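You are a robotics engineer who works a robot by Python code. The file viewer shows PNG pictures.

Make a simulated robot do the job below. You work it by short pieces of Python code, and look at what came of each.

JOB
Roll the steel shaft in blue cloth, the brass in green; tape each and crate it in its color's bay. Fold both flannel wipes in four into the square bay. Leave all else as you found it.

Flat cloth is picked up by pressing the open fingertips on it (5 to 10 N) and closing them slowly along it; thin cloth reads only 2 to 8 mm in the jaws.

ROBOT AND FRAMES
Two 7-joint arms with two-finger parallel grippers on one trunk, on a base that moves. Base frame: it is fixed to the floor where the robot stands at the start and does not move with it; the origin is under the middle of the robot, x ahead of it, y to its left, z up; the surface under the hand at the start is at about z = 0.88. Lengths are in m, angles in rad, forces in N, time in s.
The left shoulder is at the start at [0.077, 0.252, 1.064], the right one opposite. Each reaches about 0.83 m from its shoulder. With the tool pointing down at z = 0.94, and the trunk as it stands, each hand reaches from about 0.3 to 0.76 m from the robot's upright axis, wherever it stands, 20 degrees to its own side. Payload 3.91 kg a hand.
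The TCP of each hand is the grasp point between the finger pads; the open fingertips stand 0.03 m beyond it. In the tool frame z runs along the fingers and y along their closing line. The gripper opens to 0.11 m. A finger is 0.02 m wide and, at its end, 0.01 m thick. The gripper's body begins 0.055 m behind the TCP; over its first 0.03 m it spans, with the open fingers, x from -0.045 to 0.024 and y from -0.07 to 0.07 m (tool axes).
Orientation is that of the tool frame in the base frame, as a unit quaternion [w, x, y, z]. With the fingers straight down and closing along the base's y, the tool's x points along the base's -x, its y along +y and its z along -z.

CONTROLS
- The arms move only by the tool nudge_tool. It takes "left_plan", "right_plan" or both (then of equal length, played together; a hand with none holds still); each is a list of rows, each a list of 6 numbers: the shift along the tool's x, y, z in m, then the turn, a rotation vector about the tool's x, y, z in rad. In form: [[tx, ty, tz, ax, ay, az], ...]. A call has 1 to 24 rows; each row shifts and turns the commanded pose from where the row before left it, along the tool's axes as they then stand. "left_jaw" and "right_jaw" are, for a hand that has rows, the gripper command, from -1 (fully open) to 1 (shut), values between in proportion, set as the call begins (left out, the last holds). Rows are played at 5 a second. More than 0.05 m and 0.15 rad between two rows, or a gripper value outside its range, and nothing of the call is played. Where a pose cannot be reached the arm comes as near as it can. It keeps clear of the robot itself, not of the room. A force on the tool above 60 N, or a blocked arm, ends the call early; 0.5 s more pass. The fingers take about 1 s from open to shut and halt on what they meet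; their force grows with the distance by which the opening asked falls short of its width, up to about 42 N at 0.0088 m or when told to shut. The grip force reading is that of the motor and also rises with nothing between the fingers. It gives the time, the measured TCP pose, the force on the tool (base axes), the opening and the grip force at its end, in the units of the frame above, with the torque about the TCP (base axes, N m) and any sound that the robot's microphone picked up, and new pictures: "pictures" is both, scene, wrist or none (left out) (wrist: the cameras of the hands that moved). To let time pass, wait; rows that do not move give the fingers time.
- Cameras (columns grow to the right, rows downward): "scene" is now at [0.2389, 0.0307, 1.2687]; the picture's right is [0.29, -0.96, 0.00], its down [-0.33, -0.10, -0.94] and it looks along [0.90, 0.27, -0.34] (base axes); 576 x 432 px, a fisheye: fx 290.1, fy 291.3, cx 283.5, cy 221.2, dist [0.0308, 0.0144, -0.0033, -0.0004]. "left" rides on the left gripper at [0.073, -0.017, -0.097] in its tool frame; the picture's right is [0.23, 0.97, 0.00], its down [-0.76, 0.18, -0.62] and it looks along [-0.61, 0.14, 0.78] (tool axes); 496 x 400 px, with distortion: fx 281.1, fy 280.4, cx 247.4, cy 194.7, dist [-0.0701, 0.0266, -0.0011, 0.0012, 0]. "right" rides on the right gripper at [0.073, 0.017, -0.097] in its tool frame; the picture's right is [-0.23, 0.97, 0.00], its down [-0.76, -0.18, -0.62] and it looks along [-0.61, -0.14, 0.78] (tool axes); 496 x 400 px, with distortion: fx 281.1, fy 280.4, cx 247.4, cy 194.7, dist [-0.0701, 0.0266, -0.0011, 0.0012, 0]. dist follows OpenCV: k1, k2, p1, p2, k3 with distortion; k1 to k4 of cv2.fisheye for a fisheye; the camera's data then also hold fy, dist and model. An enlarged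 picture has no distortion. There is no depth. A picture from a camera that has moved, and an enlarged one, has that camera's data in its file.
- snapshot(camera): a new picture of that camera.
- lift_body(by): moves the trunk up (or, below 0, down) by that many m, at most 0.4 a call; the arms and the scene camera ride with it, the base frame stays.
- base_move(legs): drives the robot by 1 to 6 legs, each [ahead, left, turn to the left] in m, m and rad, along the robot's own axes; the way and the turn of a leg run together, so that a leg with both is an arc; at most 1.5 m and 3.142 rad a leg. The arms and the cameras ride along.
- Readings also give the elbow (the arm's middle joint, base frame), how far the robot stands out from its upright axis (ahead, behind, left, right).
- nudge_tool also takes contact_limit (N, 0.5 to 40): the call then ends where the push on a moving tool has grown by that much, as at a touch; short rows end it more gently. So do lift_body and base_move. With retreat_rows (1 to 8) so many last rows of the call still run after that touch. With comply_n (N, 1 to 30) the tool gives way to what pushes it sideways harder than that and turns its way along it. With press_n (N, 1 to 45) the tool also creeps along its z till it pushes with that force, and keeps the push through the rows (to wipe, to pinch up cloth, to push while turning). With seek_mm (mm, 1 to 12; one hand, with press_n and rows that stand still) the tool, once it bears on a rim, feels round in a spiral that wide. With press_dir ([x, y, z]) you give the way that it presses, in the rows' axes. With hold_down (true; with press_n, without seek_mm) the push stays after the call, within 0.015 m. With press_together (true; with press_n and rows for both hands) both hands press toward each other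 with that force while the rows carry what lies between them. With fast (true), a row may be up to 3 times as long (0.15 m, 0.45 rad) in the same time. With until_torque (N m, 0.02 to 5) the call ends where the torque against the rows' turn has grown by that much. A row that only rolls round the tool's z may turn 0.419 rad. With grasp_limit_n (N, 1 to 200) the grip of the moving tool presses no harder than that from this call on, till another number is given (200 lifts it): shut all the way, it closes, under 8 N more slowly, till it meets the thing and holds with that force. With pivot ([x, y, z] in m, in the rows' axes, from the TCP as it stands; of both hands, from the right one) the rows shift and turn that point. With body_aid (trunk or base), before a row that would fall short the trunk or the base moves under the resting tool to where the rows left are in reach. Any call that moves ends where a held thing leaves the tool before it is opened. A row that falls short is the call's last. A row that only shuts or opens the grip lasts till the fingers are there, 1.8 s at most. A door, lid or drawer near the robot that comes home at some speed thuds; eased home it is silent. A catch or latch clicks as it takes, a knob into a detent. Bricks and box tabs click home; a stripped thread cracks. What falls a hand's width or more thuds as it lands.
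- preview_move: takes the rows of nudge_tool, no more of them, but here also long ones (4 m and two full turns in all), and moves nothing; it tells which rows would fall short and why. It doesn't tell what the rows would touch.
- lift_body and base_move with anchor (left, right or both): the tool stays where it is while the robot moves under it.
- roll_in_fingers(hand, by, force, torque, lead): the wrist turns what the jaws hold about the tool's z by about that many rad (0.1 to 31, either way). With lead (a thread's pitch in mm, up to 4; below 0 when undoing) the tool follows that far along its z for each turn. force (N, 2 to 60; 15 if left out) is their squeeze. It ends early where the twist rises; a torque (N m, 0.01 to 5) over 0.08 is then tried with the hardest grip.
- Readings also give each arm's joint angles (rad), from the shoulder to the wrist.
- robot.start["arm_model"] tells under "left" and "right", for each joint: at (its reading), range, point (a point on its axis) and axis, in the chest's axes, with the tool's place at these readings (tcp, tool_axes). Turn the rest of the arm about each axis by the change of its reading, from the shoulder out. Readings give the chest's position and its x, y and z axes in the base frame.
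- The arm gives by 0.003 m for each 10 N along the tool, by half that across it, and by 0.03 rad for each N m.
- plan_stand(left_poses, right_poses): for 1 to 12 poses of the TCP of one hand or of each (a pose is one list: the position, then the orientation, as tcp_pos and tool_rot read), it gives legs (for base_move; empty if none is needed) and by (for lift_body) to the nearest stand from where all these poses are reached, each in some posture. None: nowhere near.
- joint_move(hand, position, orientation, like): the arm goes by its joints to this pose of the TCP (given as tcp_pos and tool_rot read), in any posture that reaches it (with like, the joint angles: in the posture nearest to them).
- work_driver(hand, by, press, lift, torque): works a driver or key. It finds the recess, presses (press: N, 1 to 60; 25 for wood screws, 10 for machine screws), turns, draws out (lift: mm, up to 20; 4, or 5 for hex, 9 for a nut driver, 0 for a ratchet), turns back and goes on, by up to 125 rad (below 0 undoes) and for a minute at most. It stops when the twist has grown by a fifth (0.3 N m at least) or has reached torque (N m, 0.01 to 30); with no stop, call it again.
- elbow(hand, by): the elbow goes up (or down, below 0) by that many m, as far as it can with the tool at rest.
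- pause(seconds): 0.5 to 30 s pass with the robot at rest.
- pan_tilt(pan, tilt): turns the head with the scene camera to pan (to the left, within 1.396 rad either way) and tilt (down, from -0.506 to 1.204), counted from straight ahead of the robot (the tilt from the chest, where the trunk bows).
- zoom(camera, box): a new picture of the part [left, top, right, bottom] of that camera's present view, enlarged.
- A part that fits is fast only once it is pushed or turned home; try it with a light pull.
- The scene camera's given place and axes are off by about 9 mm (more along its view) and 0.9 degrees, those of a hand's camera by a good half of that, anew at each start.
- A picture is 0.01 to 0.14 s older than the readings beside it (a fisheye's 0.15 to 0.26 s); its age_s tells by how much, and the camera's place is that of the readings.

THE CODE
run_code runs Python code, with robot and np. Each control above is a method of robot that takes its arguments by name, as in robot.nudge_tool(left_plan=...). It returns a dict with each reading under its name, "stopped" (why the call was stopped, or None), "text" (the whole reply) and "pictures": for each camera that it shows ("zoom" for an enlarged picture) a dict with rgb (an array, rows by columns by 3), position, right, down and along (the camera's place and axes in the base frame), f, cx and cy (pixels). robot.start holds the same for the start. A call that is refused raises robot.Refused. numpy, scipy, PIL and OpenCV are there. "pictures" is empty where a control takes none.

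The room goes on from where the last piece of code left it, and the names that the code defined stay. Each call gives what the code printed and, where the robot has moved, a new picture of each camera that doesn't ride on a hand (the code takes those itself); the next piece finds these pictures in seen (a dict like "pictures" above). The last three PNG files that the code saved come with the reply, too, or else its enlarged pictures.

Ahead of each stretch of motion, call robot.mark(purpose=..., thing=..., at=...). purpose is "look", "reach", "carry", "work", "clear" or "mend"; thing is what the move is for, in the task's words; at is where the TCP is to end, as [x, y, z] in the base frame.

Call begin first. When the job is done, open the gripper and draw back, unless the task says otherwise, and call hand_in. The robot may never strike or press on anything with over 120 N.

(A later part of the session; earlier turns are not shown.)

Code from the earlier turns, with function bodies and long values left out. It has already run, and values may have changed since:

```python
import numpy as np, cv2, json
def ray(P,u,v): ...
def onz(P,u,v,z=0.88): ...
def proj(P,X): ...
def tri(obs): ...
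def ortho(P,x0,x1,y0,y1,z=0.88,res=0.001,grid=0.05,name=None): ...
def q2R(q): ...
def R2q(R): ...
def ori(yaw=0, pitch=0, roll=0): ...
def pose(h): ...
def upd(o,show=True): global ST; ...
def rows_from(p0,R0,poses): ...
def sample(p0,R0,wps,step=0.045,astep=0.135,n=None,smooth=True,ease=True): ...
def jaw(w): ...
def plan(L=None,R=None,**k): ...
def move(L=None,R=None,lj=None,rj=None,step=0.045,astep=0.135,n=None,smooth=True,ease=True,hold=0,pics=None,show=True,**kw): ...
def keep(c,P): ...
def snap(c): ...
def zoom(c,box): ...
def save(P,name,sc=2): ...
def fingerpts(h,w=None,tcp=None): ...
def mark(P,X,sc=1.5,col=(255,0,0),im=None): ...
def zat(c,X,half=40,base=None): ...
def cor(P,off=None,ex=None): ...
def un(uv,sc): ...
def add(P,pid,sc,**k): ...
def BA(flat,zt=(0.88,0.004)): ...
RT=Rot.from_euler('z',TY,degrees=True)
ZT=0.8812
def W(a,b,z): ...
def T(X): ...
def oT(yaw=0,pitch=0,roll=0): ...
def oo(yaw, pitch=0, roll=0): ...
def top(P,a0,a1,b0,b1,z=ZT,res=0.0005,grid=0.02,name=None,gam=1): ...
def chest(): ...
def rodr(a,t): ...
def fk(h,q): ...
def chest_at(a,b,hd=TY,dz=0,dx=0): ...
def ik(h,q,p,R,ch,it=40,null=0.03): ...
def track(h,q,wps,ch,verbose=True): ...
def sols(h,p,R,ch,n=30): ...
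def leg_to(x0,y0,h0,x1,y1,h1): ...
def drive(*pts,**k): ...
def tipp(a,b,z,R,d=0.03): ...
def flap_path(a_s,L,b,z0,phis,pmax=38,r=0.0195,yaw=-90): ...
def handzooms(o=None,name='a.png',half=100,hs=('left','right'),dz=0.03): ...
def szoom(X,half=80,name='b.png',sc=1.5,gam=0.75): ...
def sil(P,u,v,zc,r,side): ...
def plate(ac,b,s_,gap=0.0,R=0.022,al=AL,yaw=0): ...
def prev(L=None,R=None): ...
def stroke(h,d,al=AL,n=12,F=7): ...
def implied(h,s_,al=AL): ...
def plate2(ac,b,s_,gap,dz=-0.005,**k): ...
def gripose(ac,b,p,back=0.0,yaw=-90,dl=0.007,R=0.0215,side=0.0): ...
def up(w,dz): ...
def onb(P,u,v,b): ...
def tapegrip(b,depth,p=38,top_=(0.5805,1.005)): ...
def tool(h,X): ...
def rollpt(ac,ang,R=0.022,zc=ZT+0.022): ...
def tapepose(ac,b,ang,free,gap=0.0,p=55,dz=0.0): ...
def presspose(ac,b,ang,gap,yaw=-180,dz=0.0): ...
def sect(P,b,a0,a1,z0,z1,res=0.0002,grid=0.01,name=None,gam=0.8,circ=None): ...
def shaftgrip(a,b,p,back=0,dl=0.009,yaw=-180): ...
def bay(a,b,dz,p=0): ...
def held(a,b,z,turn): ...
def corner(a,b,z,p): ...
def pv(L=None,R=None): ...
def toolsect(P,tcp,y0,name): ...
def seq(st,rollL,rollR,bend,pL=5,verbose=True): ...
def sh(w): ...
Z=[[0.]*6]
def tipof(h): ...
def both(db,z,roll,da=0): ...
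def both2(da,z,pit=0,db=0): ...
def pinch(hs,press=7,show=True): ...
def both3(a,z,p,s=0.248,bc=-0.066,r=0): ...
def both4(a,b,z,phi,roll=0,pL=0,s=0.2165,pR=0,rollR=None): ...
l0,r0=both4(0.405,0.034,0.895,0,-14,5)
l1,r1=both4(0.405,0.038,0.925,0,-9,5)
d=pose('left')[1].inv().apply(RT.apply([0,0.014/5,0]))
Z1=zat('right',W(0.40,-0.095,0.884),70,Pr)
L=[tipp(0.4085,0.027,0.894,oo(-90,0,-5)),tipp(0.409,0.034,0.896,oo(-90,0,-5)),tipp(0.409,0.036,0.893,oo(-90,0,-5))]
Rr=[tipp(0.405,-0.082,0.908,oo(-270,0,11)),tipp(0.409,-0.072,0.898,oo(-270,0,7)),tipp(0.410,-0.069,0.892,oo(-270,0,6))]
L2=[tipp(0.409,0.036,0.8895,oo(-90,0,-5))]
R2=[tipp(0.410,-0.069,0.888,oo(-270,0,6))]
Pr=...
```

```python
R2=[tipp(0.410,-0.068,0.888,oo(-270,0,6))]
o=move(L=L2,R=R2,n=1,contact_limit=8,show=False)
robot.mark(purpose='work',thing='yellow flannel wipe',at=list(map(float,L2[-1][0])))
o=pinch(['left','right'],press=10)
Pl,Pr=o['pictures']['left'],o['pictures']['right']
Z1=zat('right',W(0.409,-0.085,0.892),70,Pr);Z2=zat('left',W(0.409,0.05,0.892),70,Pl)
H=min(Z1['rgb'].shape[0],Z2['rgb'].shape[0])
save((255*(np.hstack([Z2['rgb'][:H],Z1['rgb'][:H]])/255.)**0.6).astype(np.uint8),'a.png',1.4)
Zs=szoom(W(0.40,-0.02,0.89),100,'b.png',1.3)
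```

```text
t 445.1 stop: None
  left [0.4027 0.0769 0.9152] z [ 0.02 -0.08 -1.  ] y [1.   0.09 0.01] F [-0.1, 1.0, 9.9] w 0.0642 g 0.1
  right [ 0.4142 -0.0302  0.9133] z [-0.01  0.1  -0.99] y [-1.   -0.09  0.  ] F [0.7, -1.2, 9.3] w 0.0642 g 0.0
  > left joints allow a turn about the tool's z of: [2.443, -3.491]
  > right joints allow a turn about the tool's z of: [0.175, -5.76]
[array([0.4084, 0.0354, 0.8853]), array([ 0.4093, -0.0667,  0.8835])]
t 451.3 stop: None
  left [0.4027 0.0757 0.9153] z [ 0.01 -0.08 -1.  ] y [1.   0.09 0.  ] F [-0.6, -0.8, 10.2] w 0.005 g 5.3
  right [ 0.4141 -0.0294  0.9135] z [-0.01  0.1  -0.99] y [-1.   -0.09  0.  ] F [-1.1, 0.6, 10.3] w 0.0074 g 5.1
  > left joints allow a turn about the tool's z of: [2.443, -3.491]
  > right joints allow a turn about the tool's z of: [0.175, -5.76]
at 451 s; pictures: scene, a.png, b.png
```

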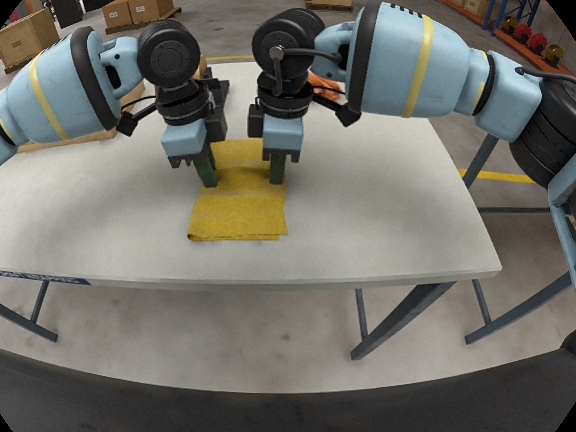

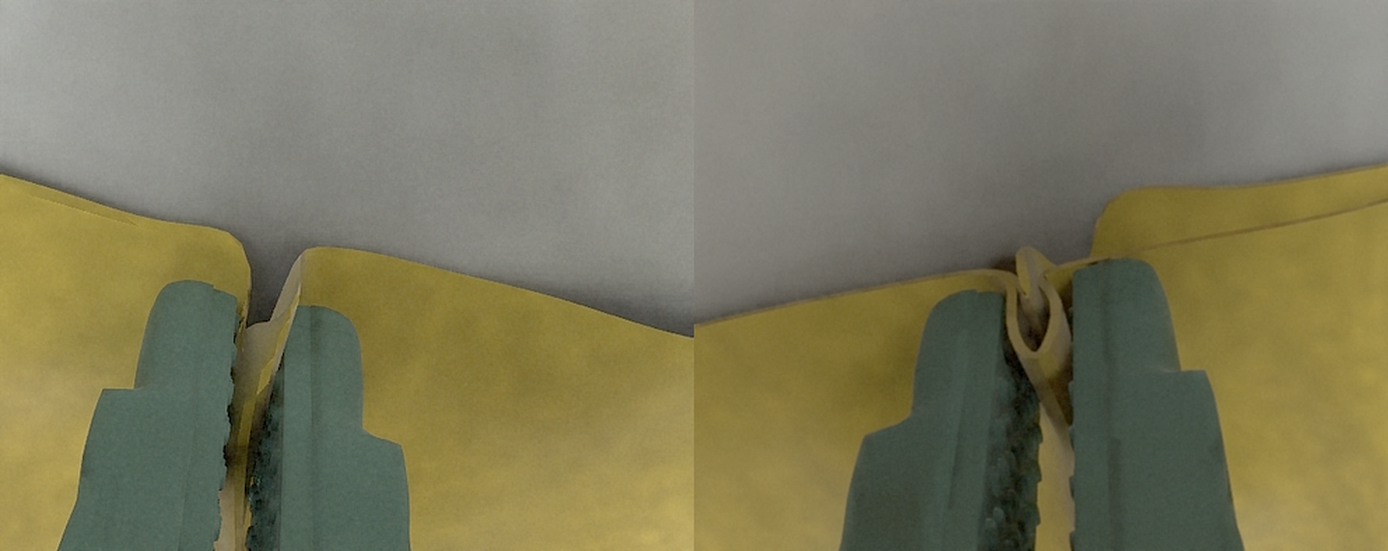

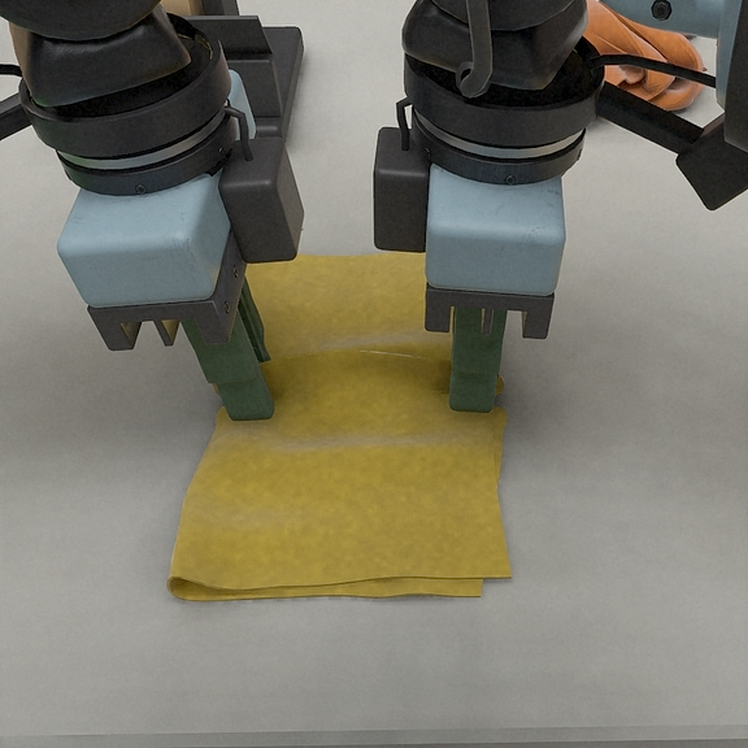

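```python
o=upd(robot.nudge_tool(left_plan=Z*2,right_plan=Z*2,left_jaw=1,right_jaw=1,grasp_limit_n=25))
tl,tr=tipof('left'),tipof('right');print(tl,tr)
def both5(a,b,z,pit=0,s=0.1005): return tipp(a,b+s/2,z+0.0015,oo(-90,pit,-5)),tipp(a+0.0005,b-s/2,z,oo(-270,pit,6))
ws=[both5(0.409,-0.0155,0.92,0),both5(0.41,-0.0155,0.99,0),both5(0.425,-0.03,1.04,4),both5(0.45,-0.05,1.065,10)]
if prev([w[0] for w in ws],[w[1] for w in ws]):
    robot.mark(purpose='work',thing='yellow flannel wipe',at=list(map(float,ws[-1][0][0])))
    o=move(L=[w[0] for w in ws],R=[w[1] for w in ws],step=0.018,pics='wrist')
    Pl,Pr=o['pictures']['left'],o['pictures']['right']
    save((255*(np.hstack([Pl['rgb'],Pr['rgb']])/255.)**0.7).astype(np.uint8),'a.png',1.5)
    szoom(W(0.45,-0.05,1.0),90,'b.png',1.3)
```

```text
t 452.1 stop: None
  left [0.4025 0.0755 0.9153] z [ 0.01 -0.08 -1.  ] y [1.   0.09 0.  ] F [-1.4, -0.8, 10.6] w 0.0038 g 25.7
  right [ 0.4139 -0.0296  0.9136] z [-0.01  0.1  -0.99] y [-1.  -0.1 -0. ] F [1.3, 0.9, 8.8] w 0.0038 g 22.3
  > left joints allow a turn about the tool's z of: [2.443, -3.491]
  > right joints allow a turn about the tool's z of: [0.175, -5.76]
[0.4079 0.0341 0.8854] [ 0.4092 -0.066   0.8838]
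every row is in reach
t 455.2 stop: None
  left [0.4431 0.046  1.0906] z [ 0.18 -0.07 -0.98] y [0.98 0.09 0.17] F [-0.3, -0.5, 0.2] w 0.0038 g 26.3
  right [ 0.4551 -0.0603  1.0891] z [ 0.16  0.12 -0.98] y [-0.98 -0.1  -0.17] F [-0.2, 0.6, -0.4] w 0.0038 g 22.1
  > left joints allow a turn about the tool's z of: [2.443, -3.491]
  > right joints allow a turn about the tool's z of: [0.349, -5.585]
at 456 s; pictures: scene, a.png, b.png
```

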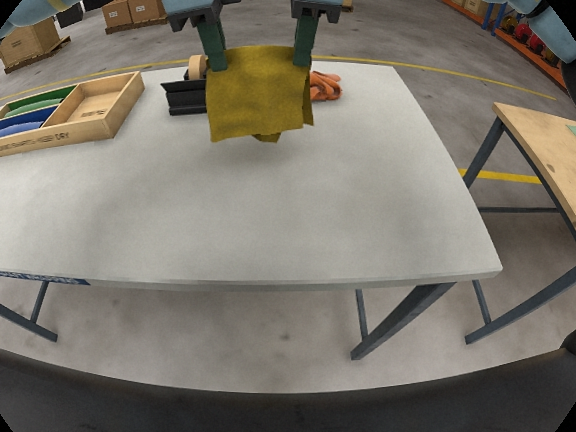

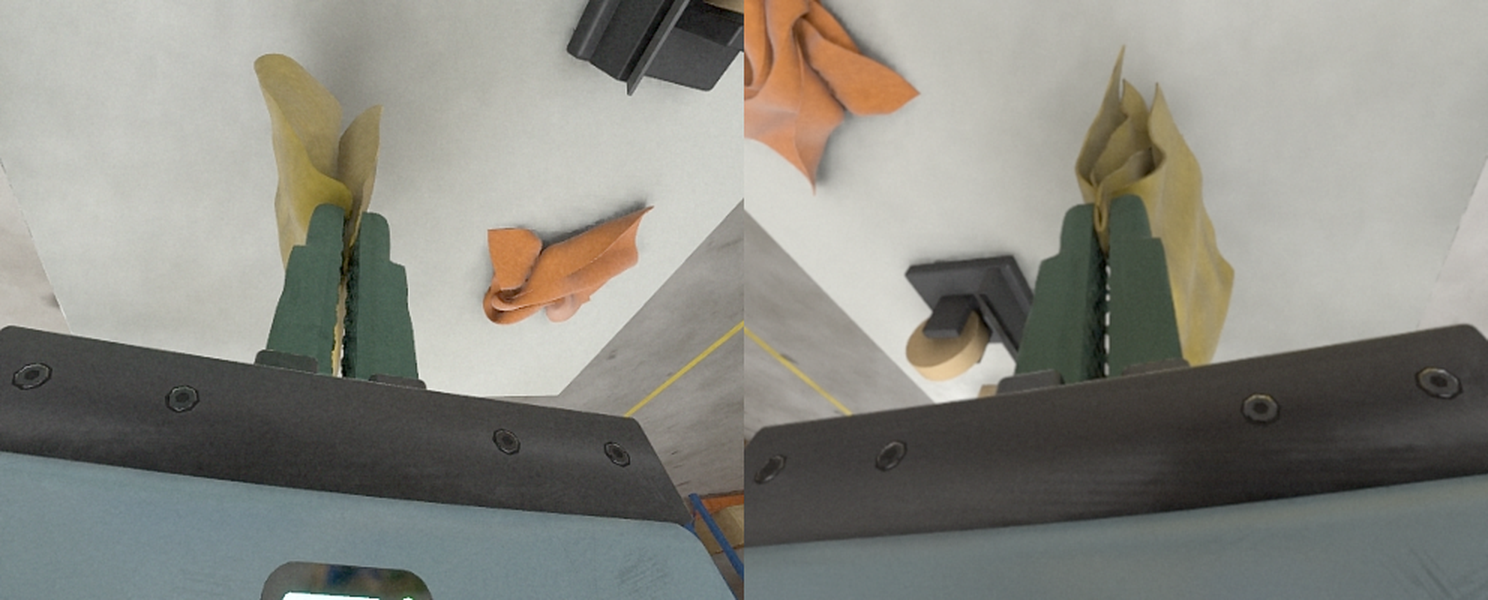

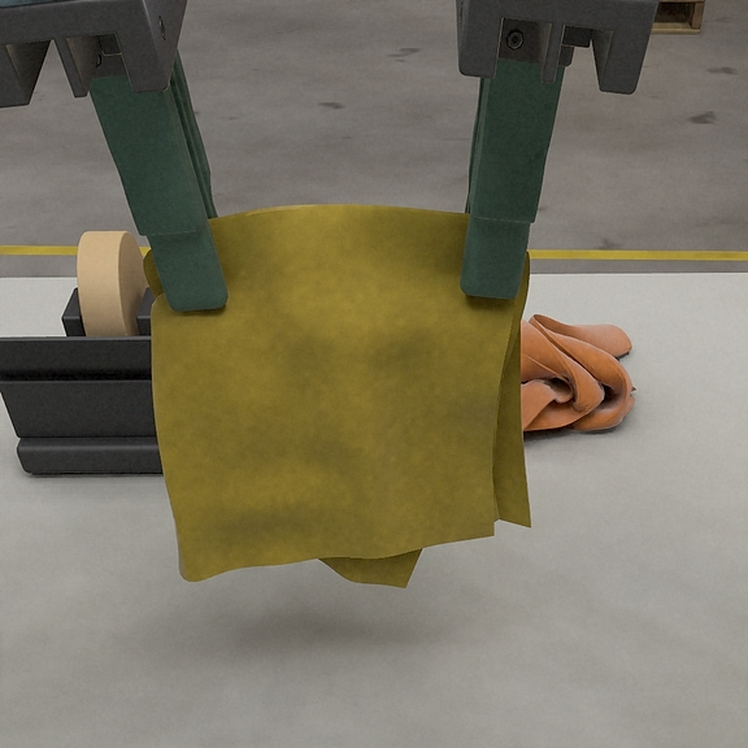

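```python
Z2=zoom('right',[190,15,320,175]);save((255*(Z2['rgb']/255.)**0.6).astype(np.uint8),'a.png',2.2)
Z1=zoom('left',[150,20,280,180]);save((255*(Z1['rgb']/255.)**0.6).astype(np.uint8),'b.png',2.2)
Zs=szoom(W(0.45,-0.07,0.99),48,'c.png',1.5,0.5)
```

```text
at 456 s; pictures: a.png, b.png, c.png
```

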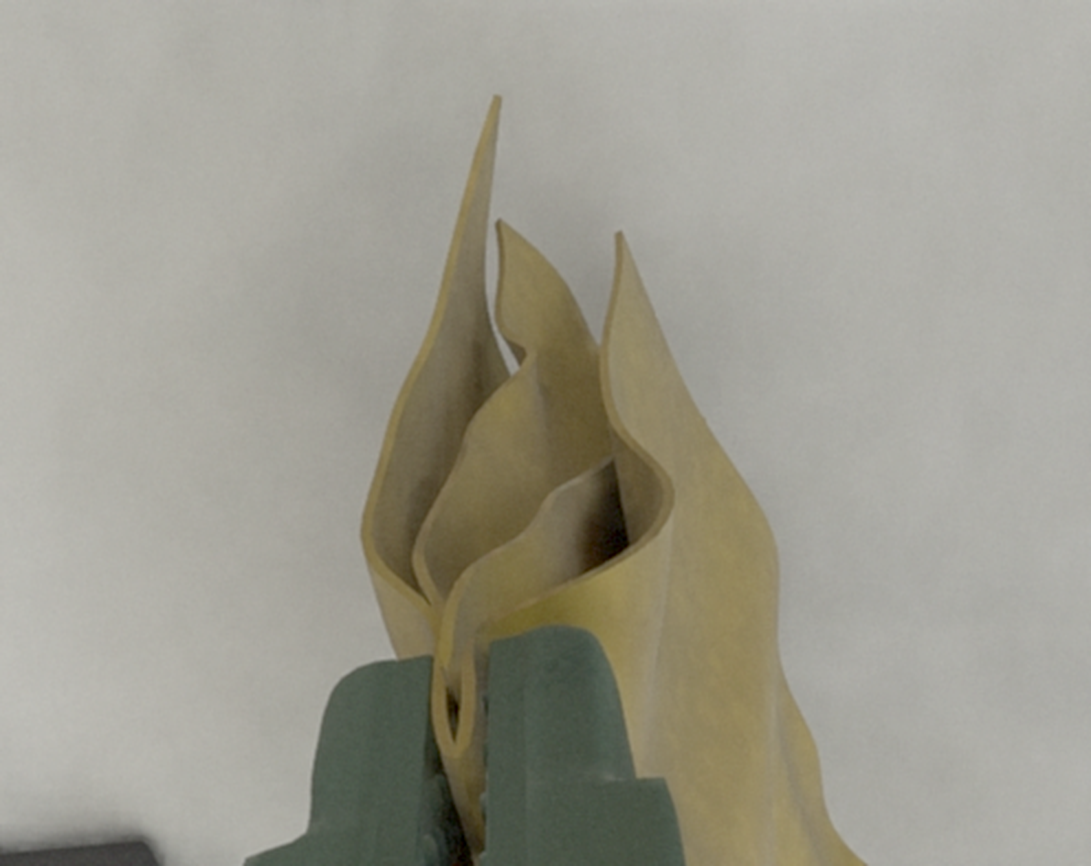

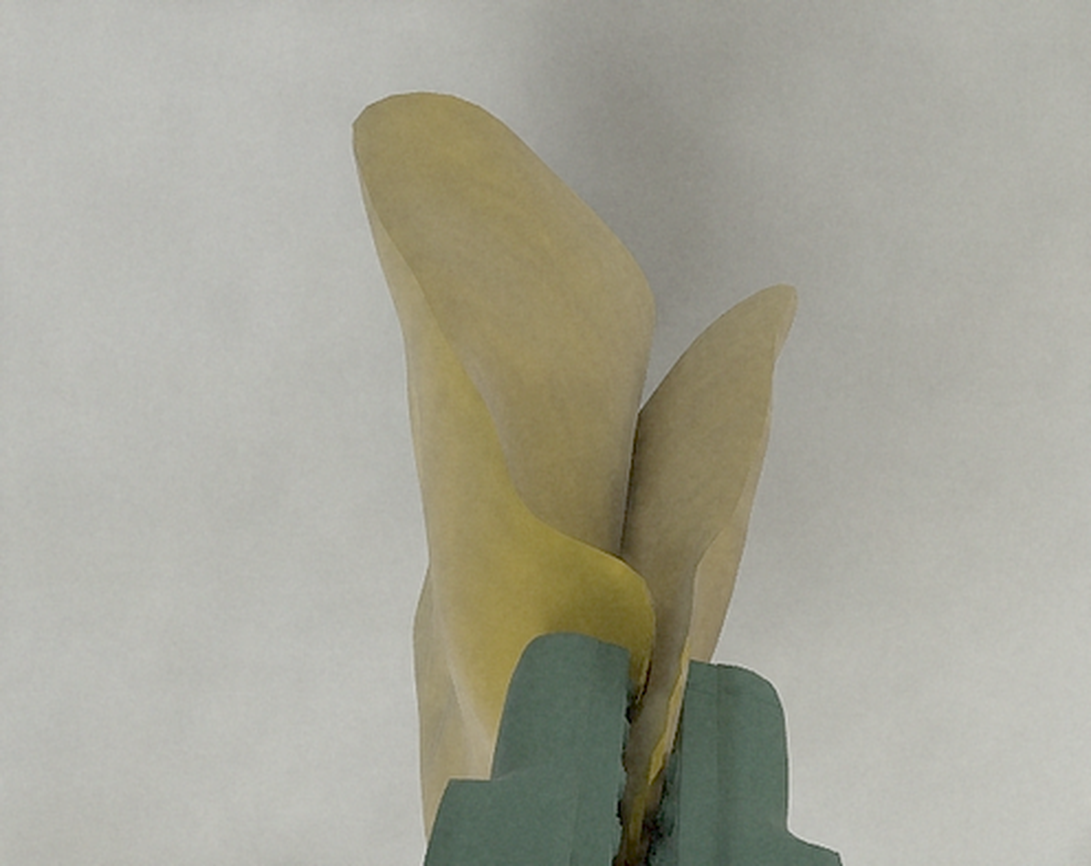

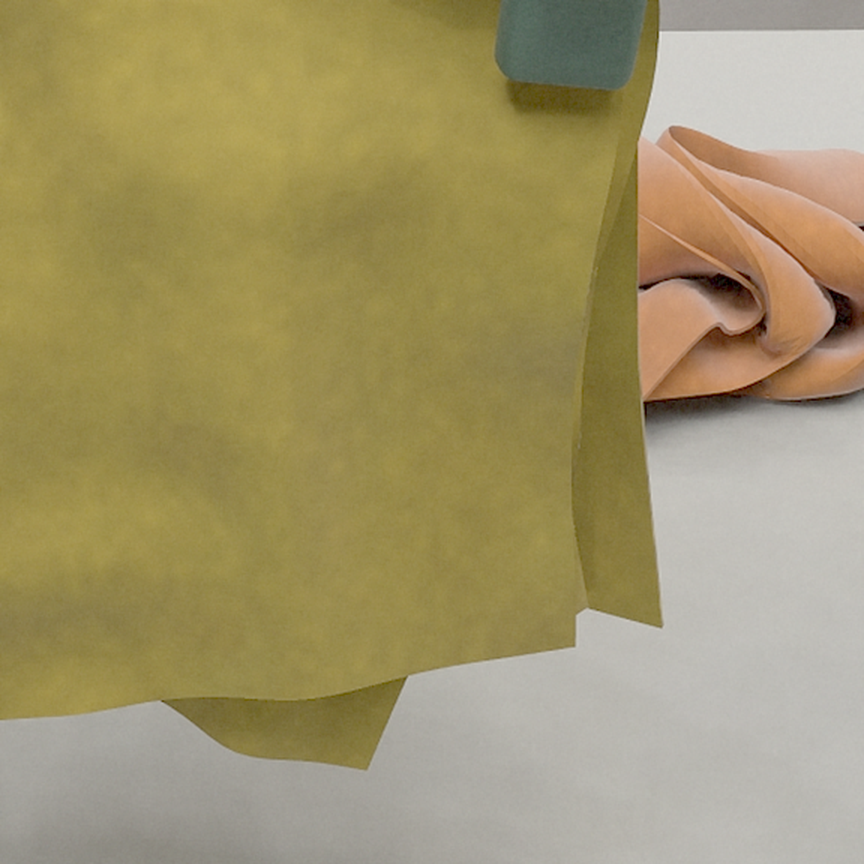

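```python
def both6(a,b,z,pit=0,tilt=0,s=0.1005,k=0.6):
    c,s_=np.cos(np.radians(tilt))*s/2,np.sin(np.radians(tilt))*s/2
    return tipp(a,b+c,z+s_+0.0015,oo(-90,pit,-5+k*tilt)),tipp(a+0.0005,b-c,z-s_,oo(-270,pit,6+k*tilt))
ws=[both6(0.46,-0.05,1.085,12,10),both6(0.47,-0.05,1.105,16,24)]
if prev([w[0] for w in ws],[w[1] for w in ws]):
    robot.mark(purpose='carry',thing='yellow flannel wipe',at=list(map(float,W(0.62,0.43,0.93))))
    o=move(L=[w[0] for w in ws],R=[w[1] for w in ws],step=0.018,astep=0.07,pics='wrist')
    Pl,Pr=o['pictures']['left'],o['pictures']['right']
    save((255*(np.hstack([Pl['rgb'],Pr['rgb']])/255.)**0.7).astype(np.uint8),'a.png',1.5)
    szoom(W(0.47,-0.05,1.04),90,'b.png',1.3)
```

```text
every row is in reach
t 457.4 stop: None
  left [0.4602 0.0353 1.155 ] z [ 0.25  0.19 -0.95] y [0.96 0.09 0.27] F [0.0, -0.4, -0.4] w 0.0038 g 26.0
  right [ 0.471  -0.0613  1.1118] z [ 0.23  0.37 -0.9 ] y [-0.96 -0.09 -0.28] F [-0.3, 0.4, 0.4] w 0.0038 g 21.8
  > left joints allow a turn about the tool's z of: [2.269, -2.443]
  > right joints allow a turn about the tool's z of: [0.349, -5.585]
at 458 s; pictures: scene, a.png, b.png
```

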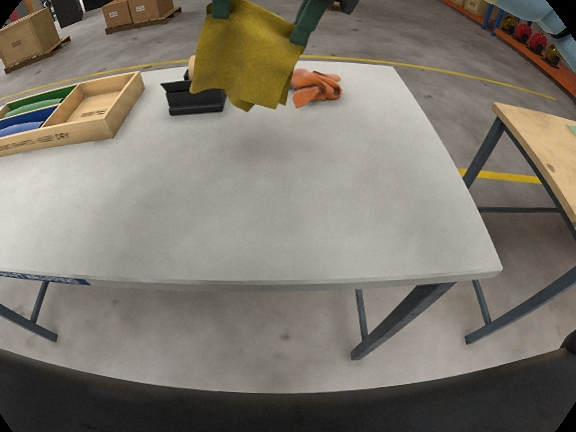

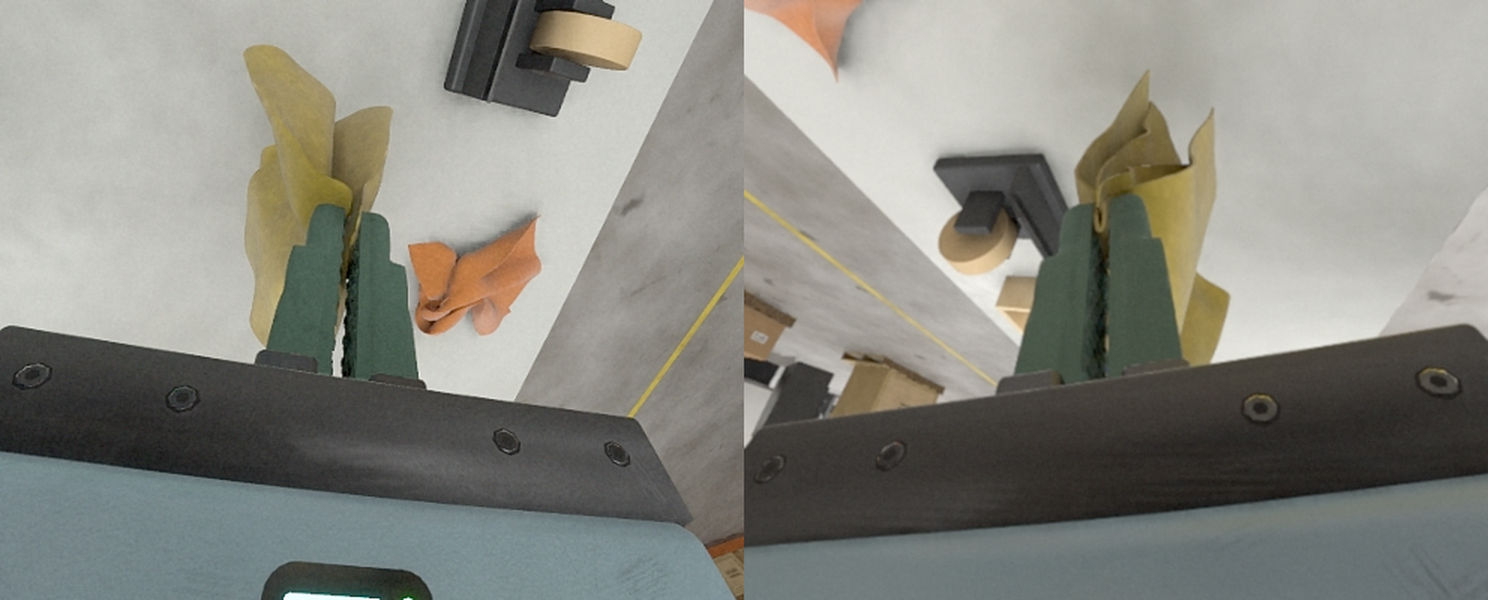

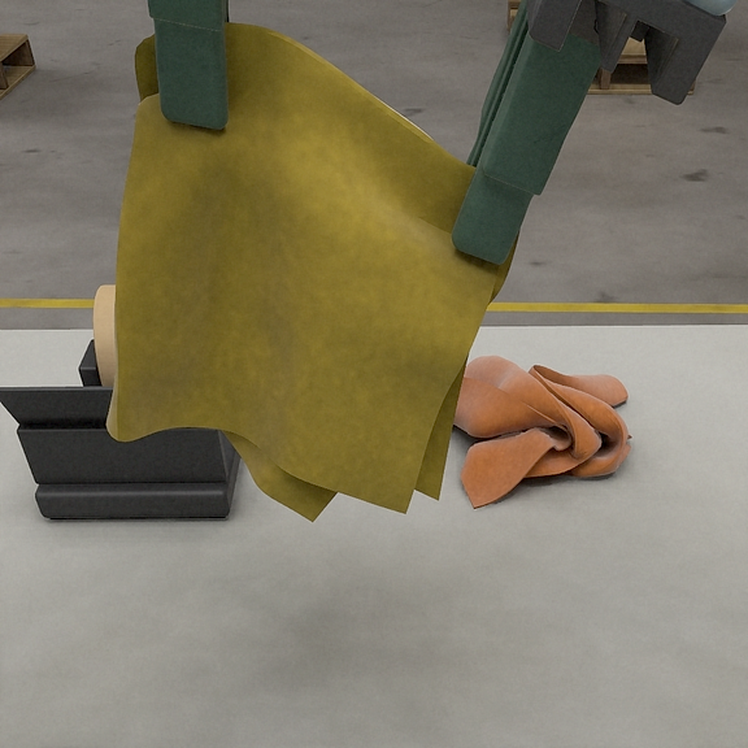

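```python
o=drive((0.016,0.366))
print(tipof('left'),tipof('right'))
P=snap('scene');Pl=snap('left');Pr=snap('right')
a_=top(Pl,0.52,0.80,0.24,0.52,z=0.9335,res=0.0005,grid=0.02);b_=top(Pr,0.52,0.80,0.24,0.52,z=0.9335,res=0.0005,grid=0.02)
save(np.hstack([a_,b_]),'a.png',1)
szoom(W(0.62,0.38,0.98),90,'b.png',1.3)
```

```text
t 462.6 stop: None
  left [0.5586 0.4771 1.1551] z [ 0.26  0.19 -0.95] y [0.96 0.09 0.28] F [-0.3, -0.5, -0.1] w 0.0038 g 25.9
  right [0.569  0.3805 1.1116] z [ 0.22  0.37 -0.9 ] y [-0.96 -0.09 -0.28] F [-0.3, 0.4, 0.2] w 0.0038 g 21.6
base [0.0148 0.3697 0.    ] 5.042028597151244
[0.6099 0.4263 1.1267] [0.6106 0.3346 1.0845]
at 464 s; pictures: scene, a.png, b.png
```

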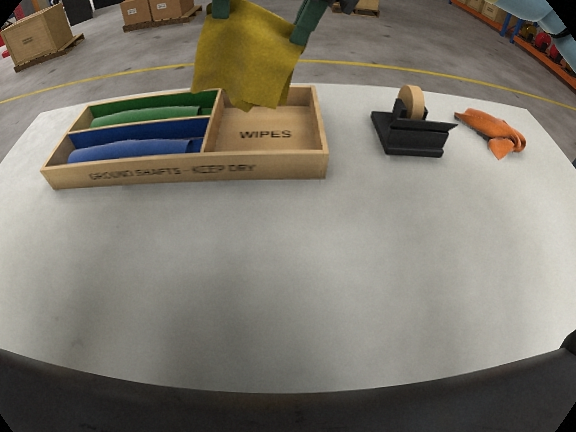

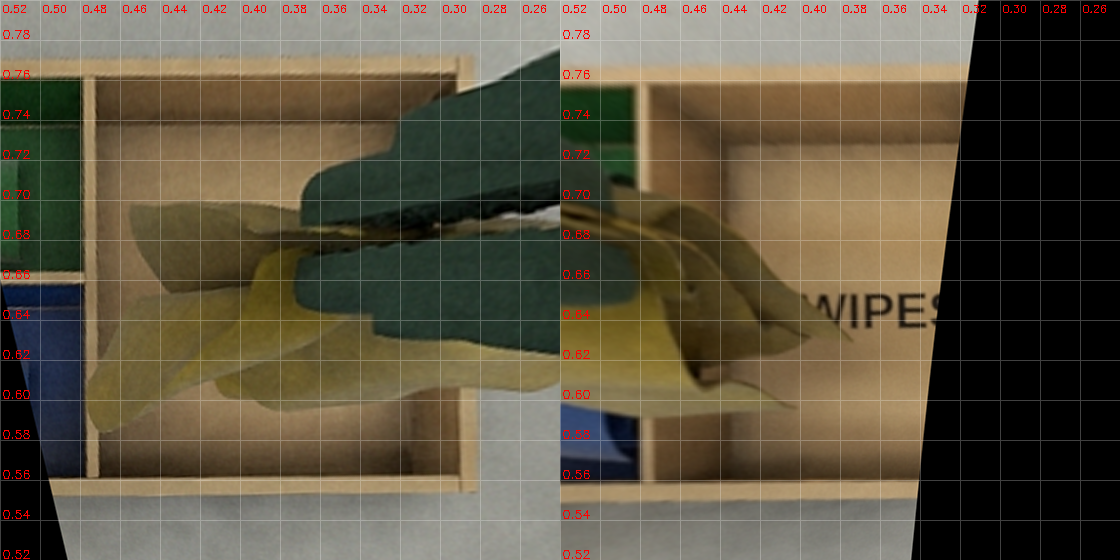

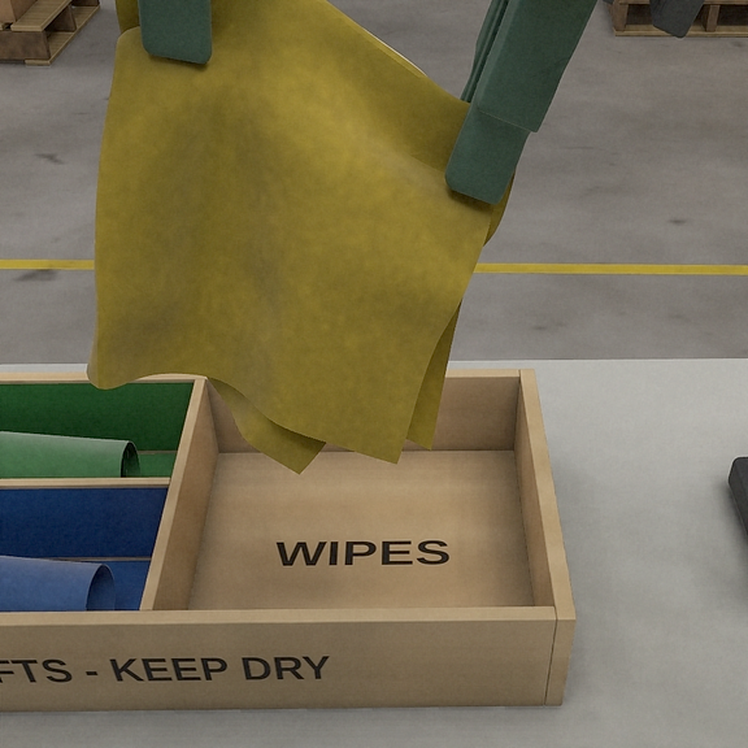

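```python
ws=[both6(0.68,0.374,1.085,22,10),both6(0.724,0.372,1.055,26,2),both6(0.728,0.372,1.022,26,0)]
ws2=[both6(0.712,0.374,0.998,27),both6(0.68,0.376,0.966,28),both6(0.645,0.378,0.932,30),both6(0.618,0.378,0.909,30)]
if prev([w[0] for w in ws+ws2],[w[1] for w in ws+ws2]):
    robot.mark(purpose='carry',thing='yellow flannel wipe',at=list(map(float,ws2[-1][0][0])))
    o=move(L=[w[0] for w in ws],R=[w[1] for w in ws],step=0.02,astep=0.07,pics='wrist')
    Pl,Pr=o['pictures']['left'],o['pictures']['right']
    save((255*(np.hstack([Pl['rgb'],Pr['rgb']])/255.)**0.7).astype(np.uint8),'a.png',1.5)
    szoom(W(0.72,0.38,0.95),70,'b.png',1.3)
```

```text
every row is in reach
t 466.5 stop: None
  left [0.6711 0.4918 1.0501] z [ 0.45 -0.05 -0.89] y [0.89 0.08 0.44] F [-0.2, -0.3, -0.1] w 0.0038 g 25.9
  right [0.6814 0.3863 1.0489] z [ 0.42  0.14 -0.89] y [-0.89 -0.09 -0.44] F [-0.5, 0.5, -0.1] w 0.0037 g 25.2
  > left joints allow a turn about the tool's z of: [2.269, -3.665]
  > right joints allow a turn about the tool's z of: [0.524, -5.236]
at 467 s; pictures: scene, a.png, b.png
```

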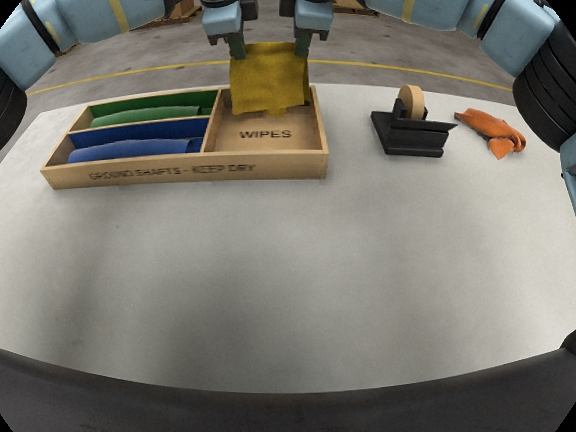

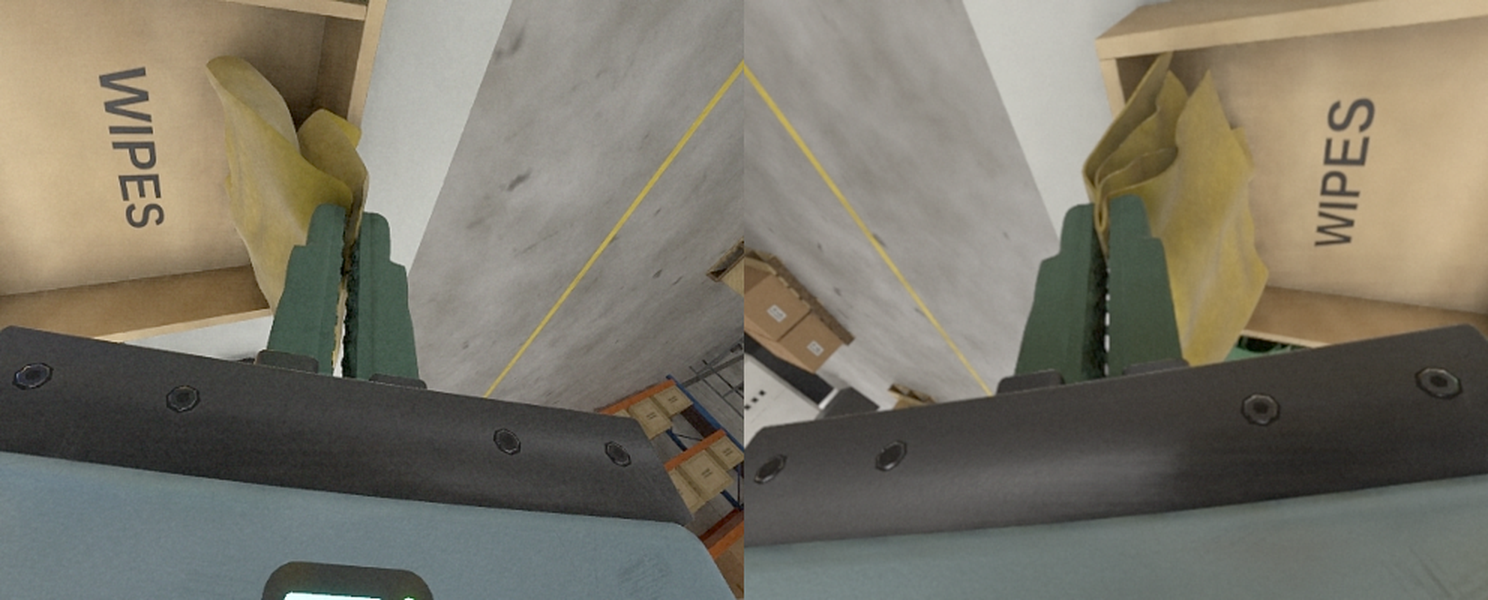

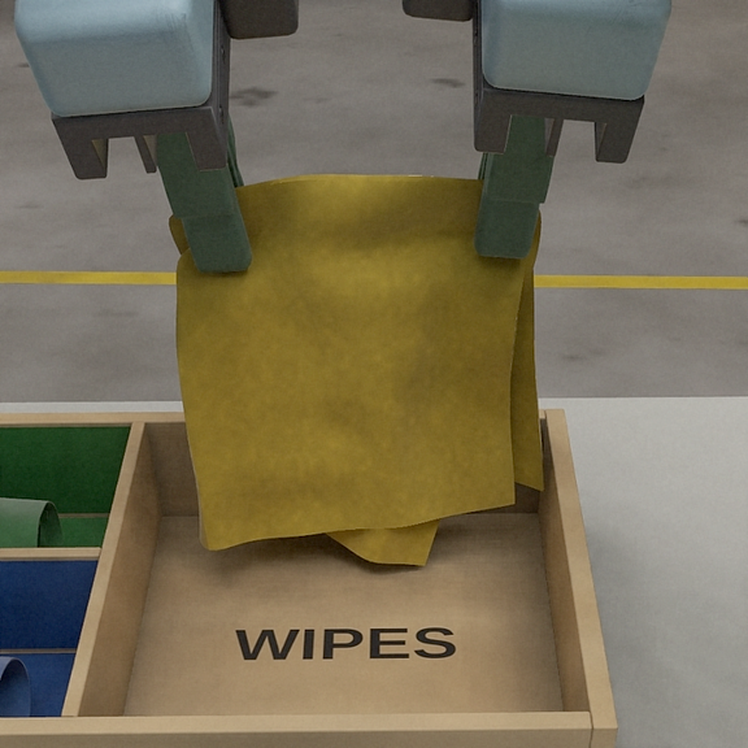

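```python
ws2=[both6(0.716,0.379,1.002,27),both6(0.686,0.383,0.97,28),both6(0.648,0.384,0.934,30),both6(0.618,0.384,0.909,30)]
o=move(L=[w[0] for w in ws2],R=[w[1] for w in ws2],step=0.014,contact_limit=8,pics='wrist')
Pl,Pr=o['pictures']['left'],o['pictures']['right'];print(tipof('left'),tipof('right'))
save((255*(np.hstack([Pl['rgb'],Pr['rgb']])/255.)**0.7).astype(np.uint8),'a.png',1.5)
szoom(W(0.68,0.38,0.92),70,'b.png',1.3)
```

```text
t 473.7 stop: None
  left [0.5579 0.4924 0.937 ] z [ 0.5  -0.04 -0.87] y [0.87 0.09 0.49] F [-0.2, -0.5, 0.7] w 0.0038 g 25.8
  right [0.5693 0.3872 0.9347] z [ 0.48  0.15 -0.86] y [-0.86 -0.08 -0.5 ] F [-0.2, 0.6, 0.2] w 0.0037 g 24.8
  > left joints allow a turn about the tool's z of: [2.793, -3.84]
  > right joints allow a turn about the tool's z of: [0.0, -5.934]
[0.6173 0.4341 0.911 ] [0.6187 0.3341 0.9089]
at 474 s; pictures: scene, a.png, b.png
```

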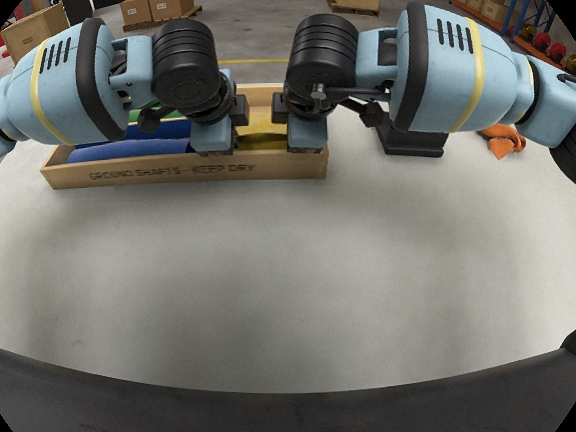

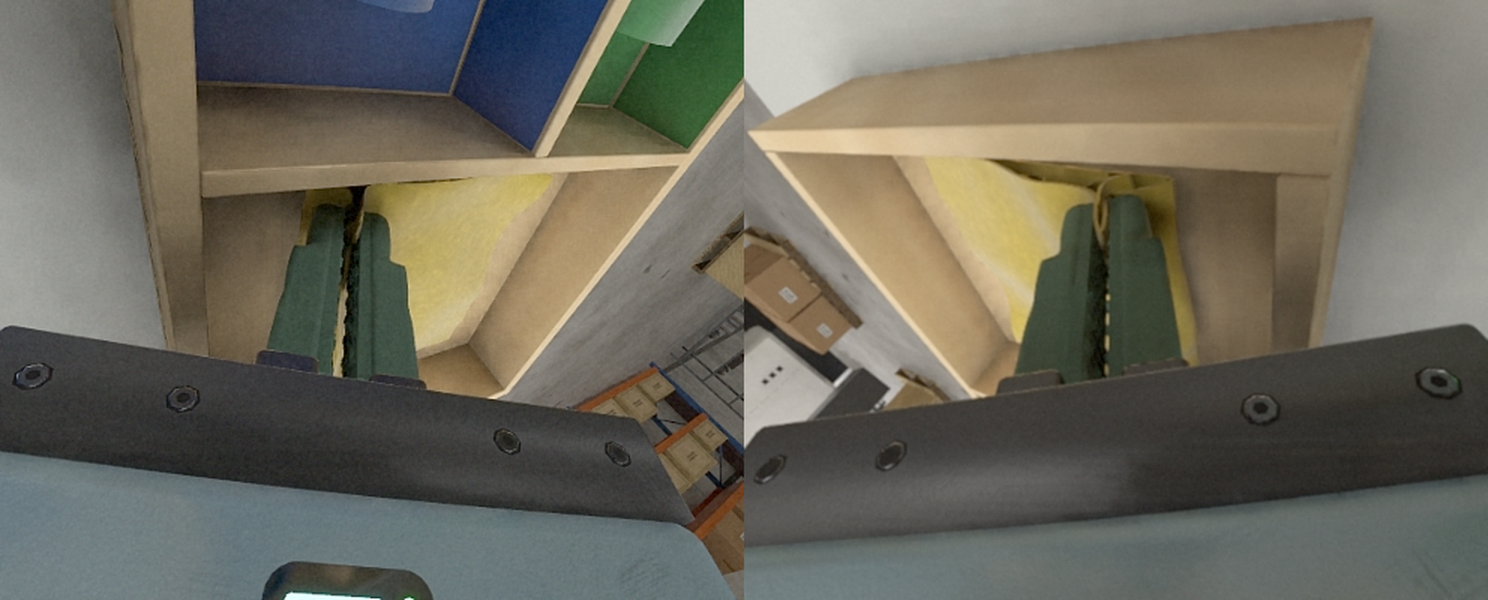

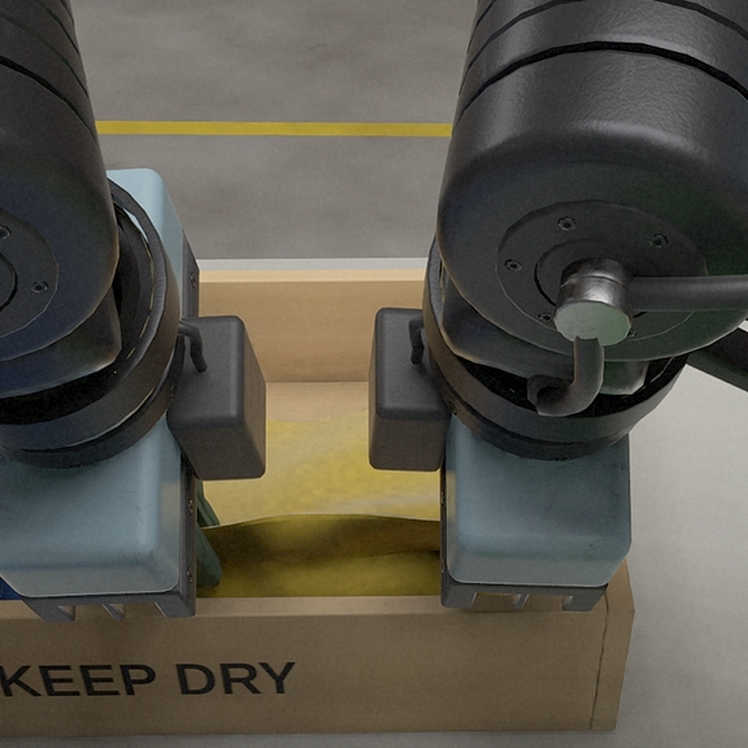

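```python
Z2=zoom('right',[130,80,320,240]);save((255*(Z2['rgb']/255.)**0.6).astype(np.uint8),'a.png',2.2)
Z1=zoom('left',[180,95,380,255]);save((255*(Z1['rgb']/255.)**0.6).astype(np.uint8),'b.png',2.2)
a_=top(Pl,0.54,0.78,0.28,0.48,z=0.893,res=0.0004,grid=0.02,gam=0.7);b_=top(Pr,0.54,0.78,0.28,0.48,z=0.893,res=0.0004,grid=0.02,gam=0.7)
save(np.hstack([a_,b_]),'c.png',1)
```

```text
at 474 s; pictures: a.png, b.png, c.png
```

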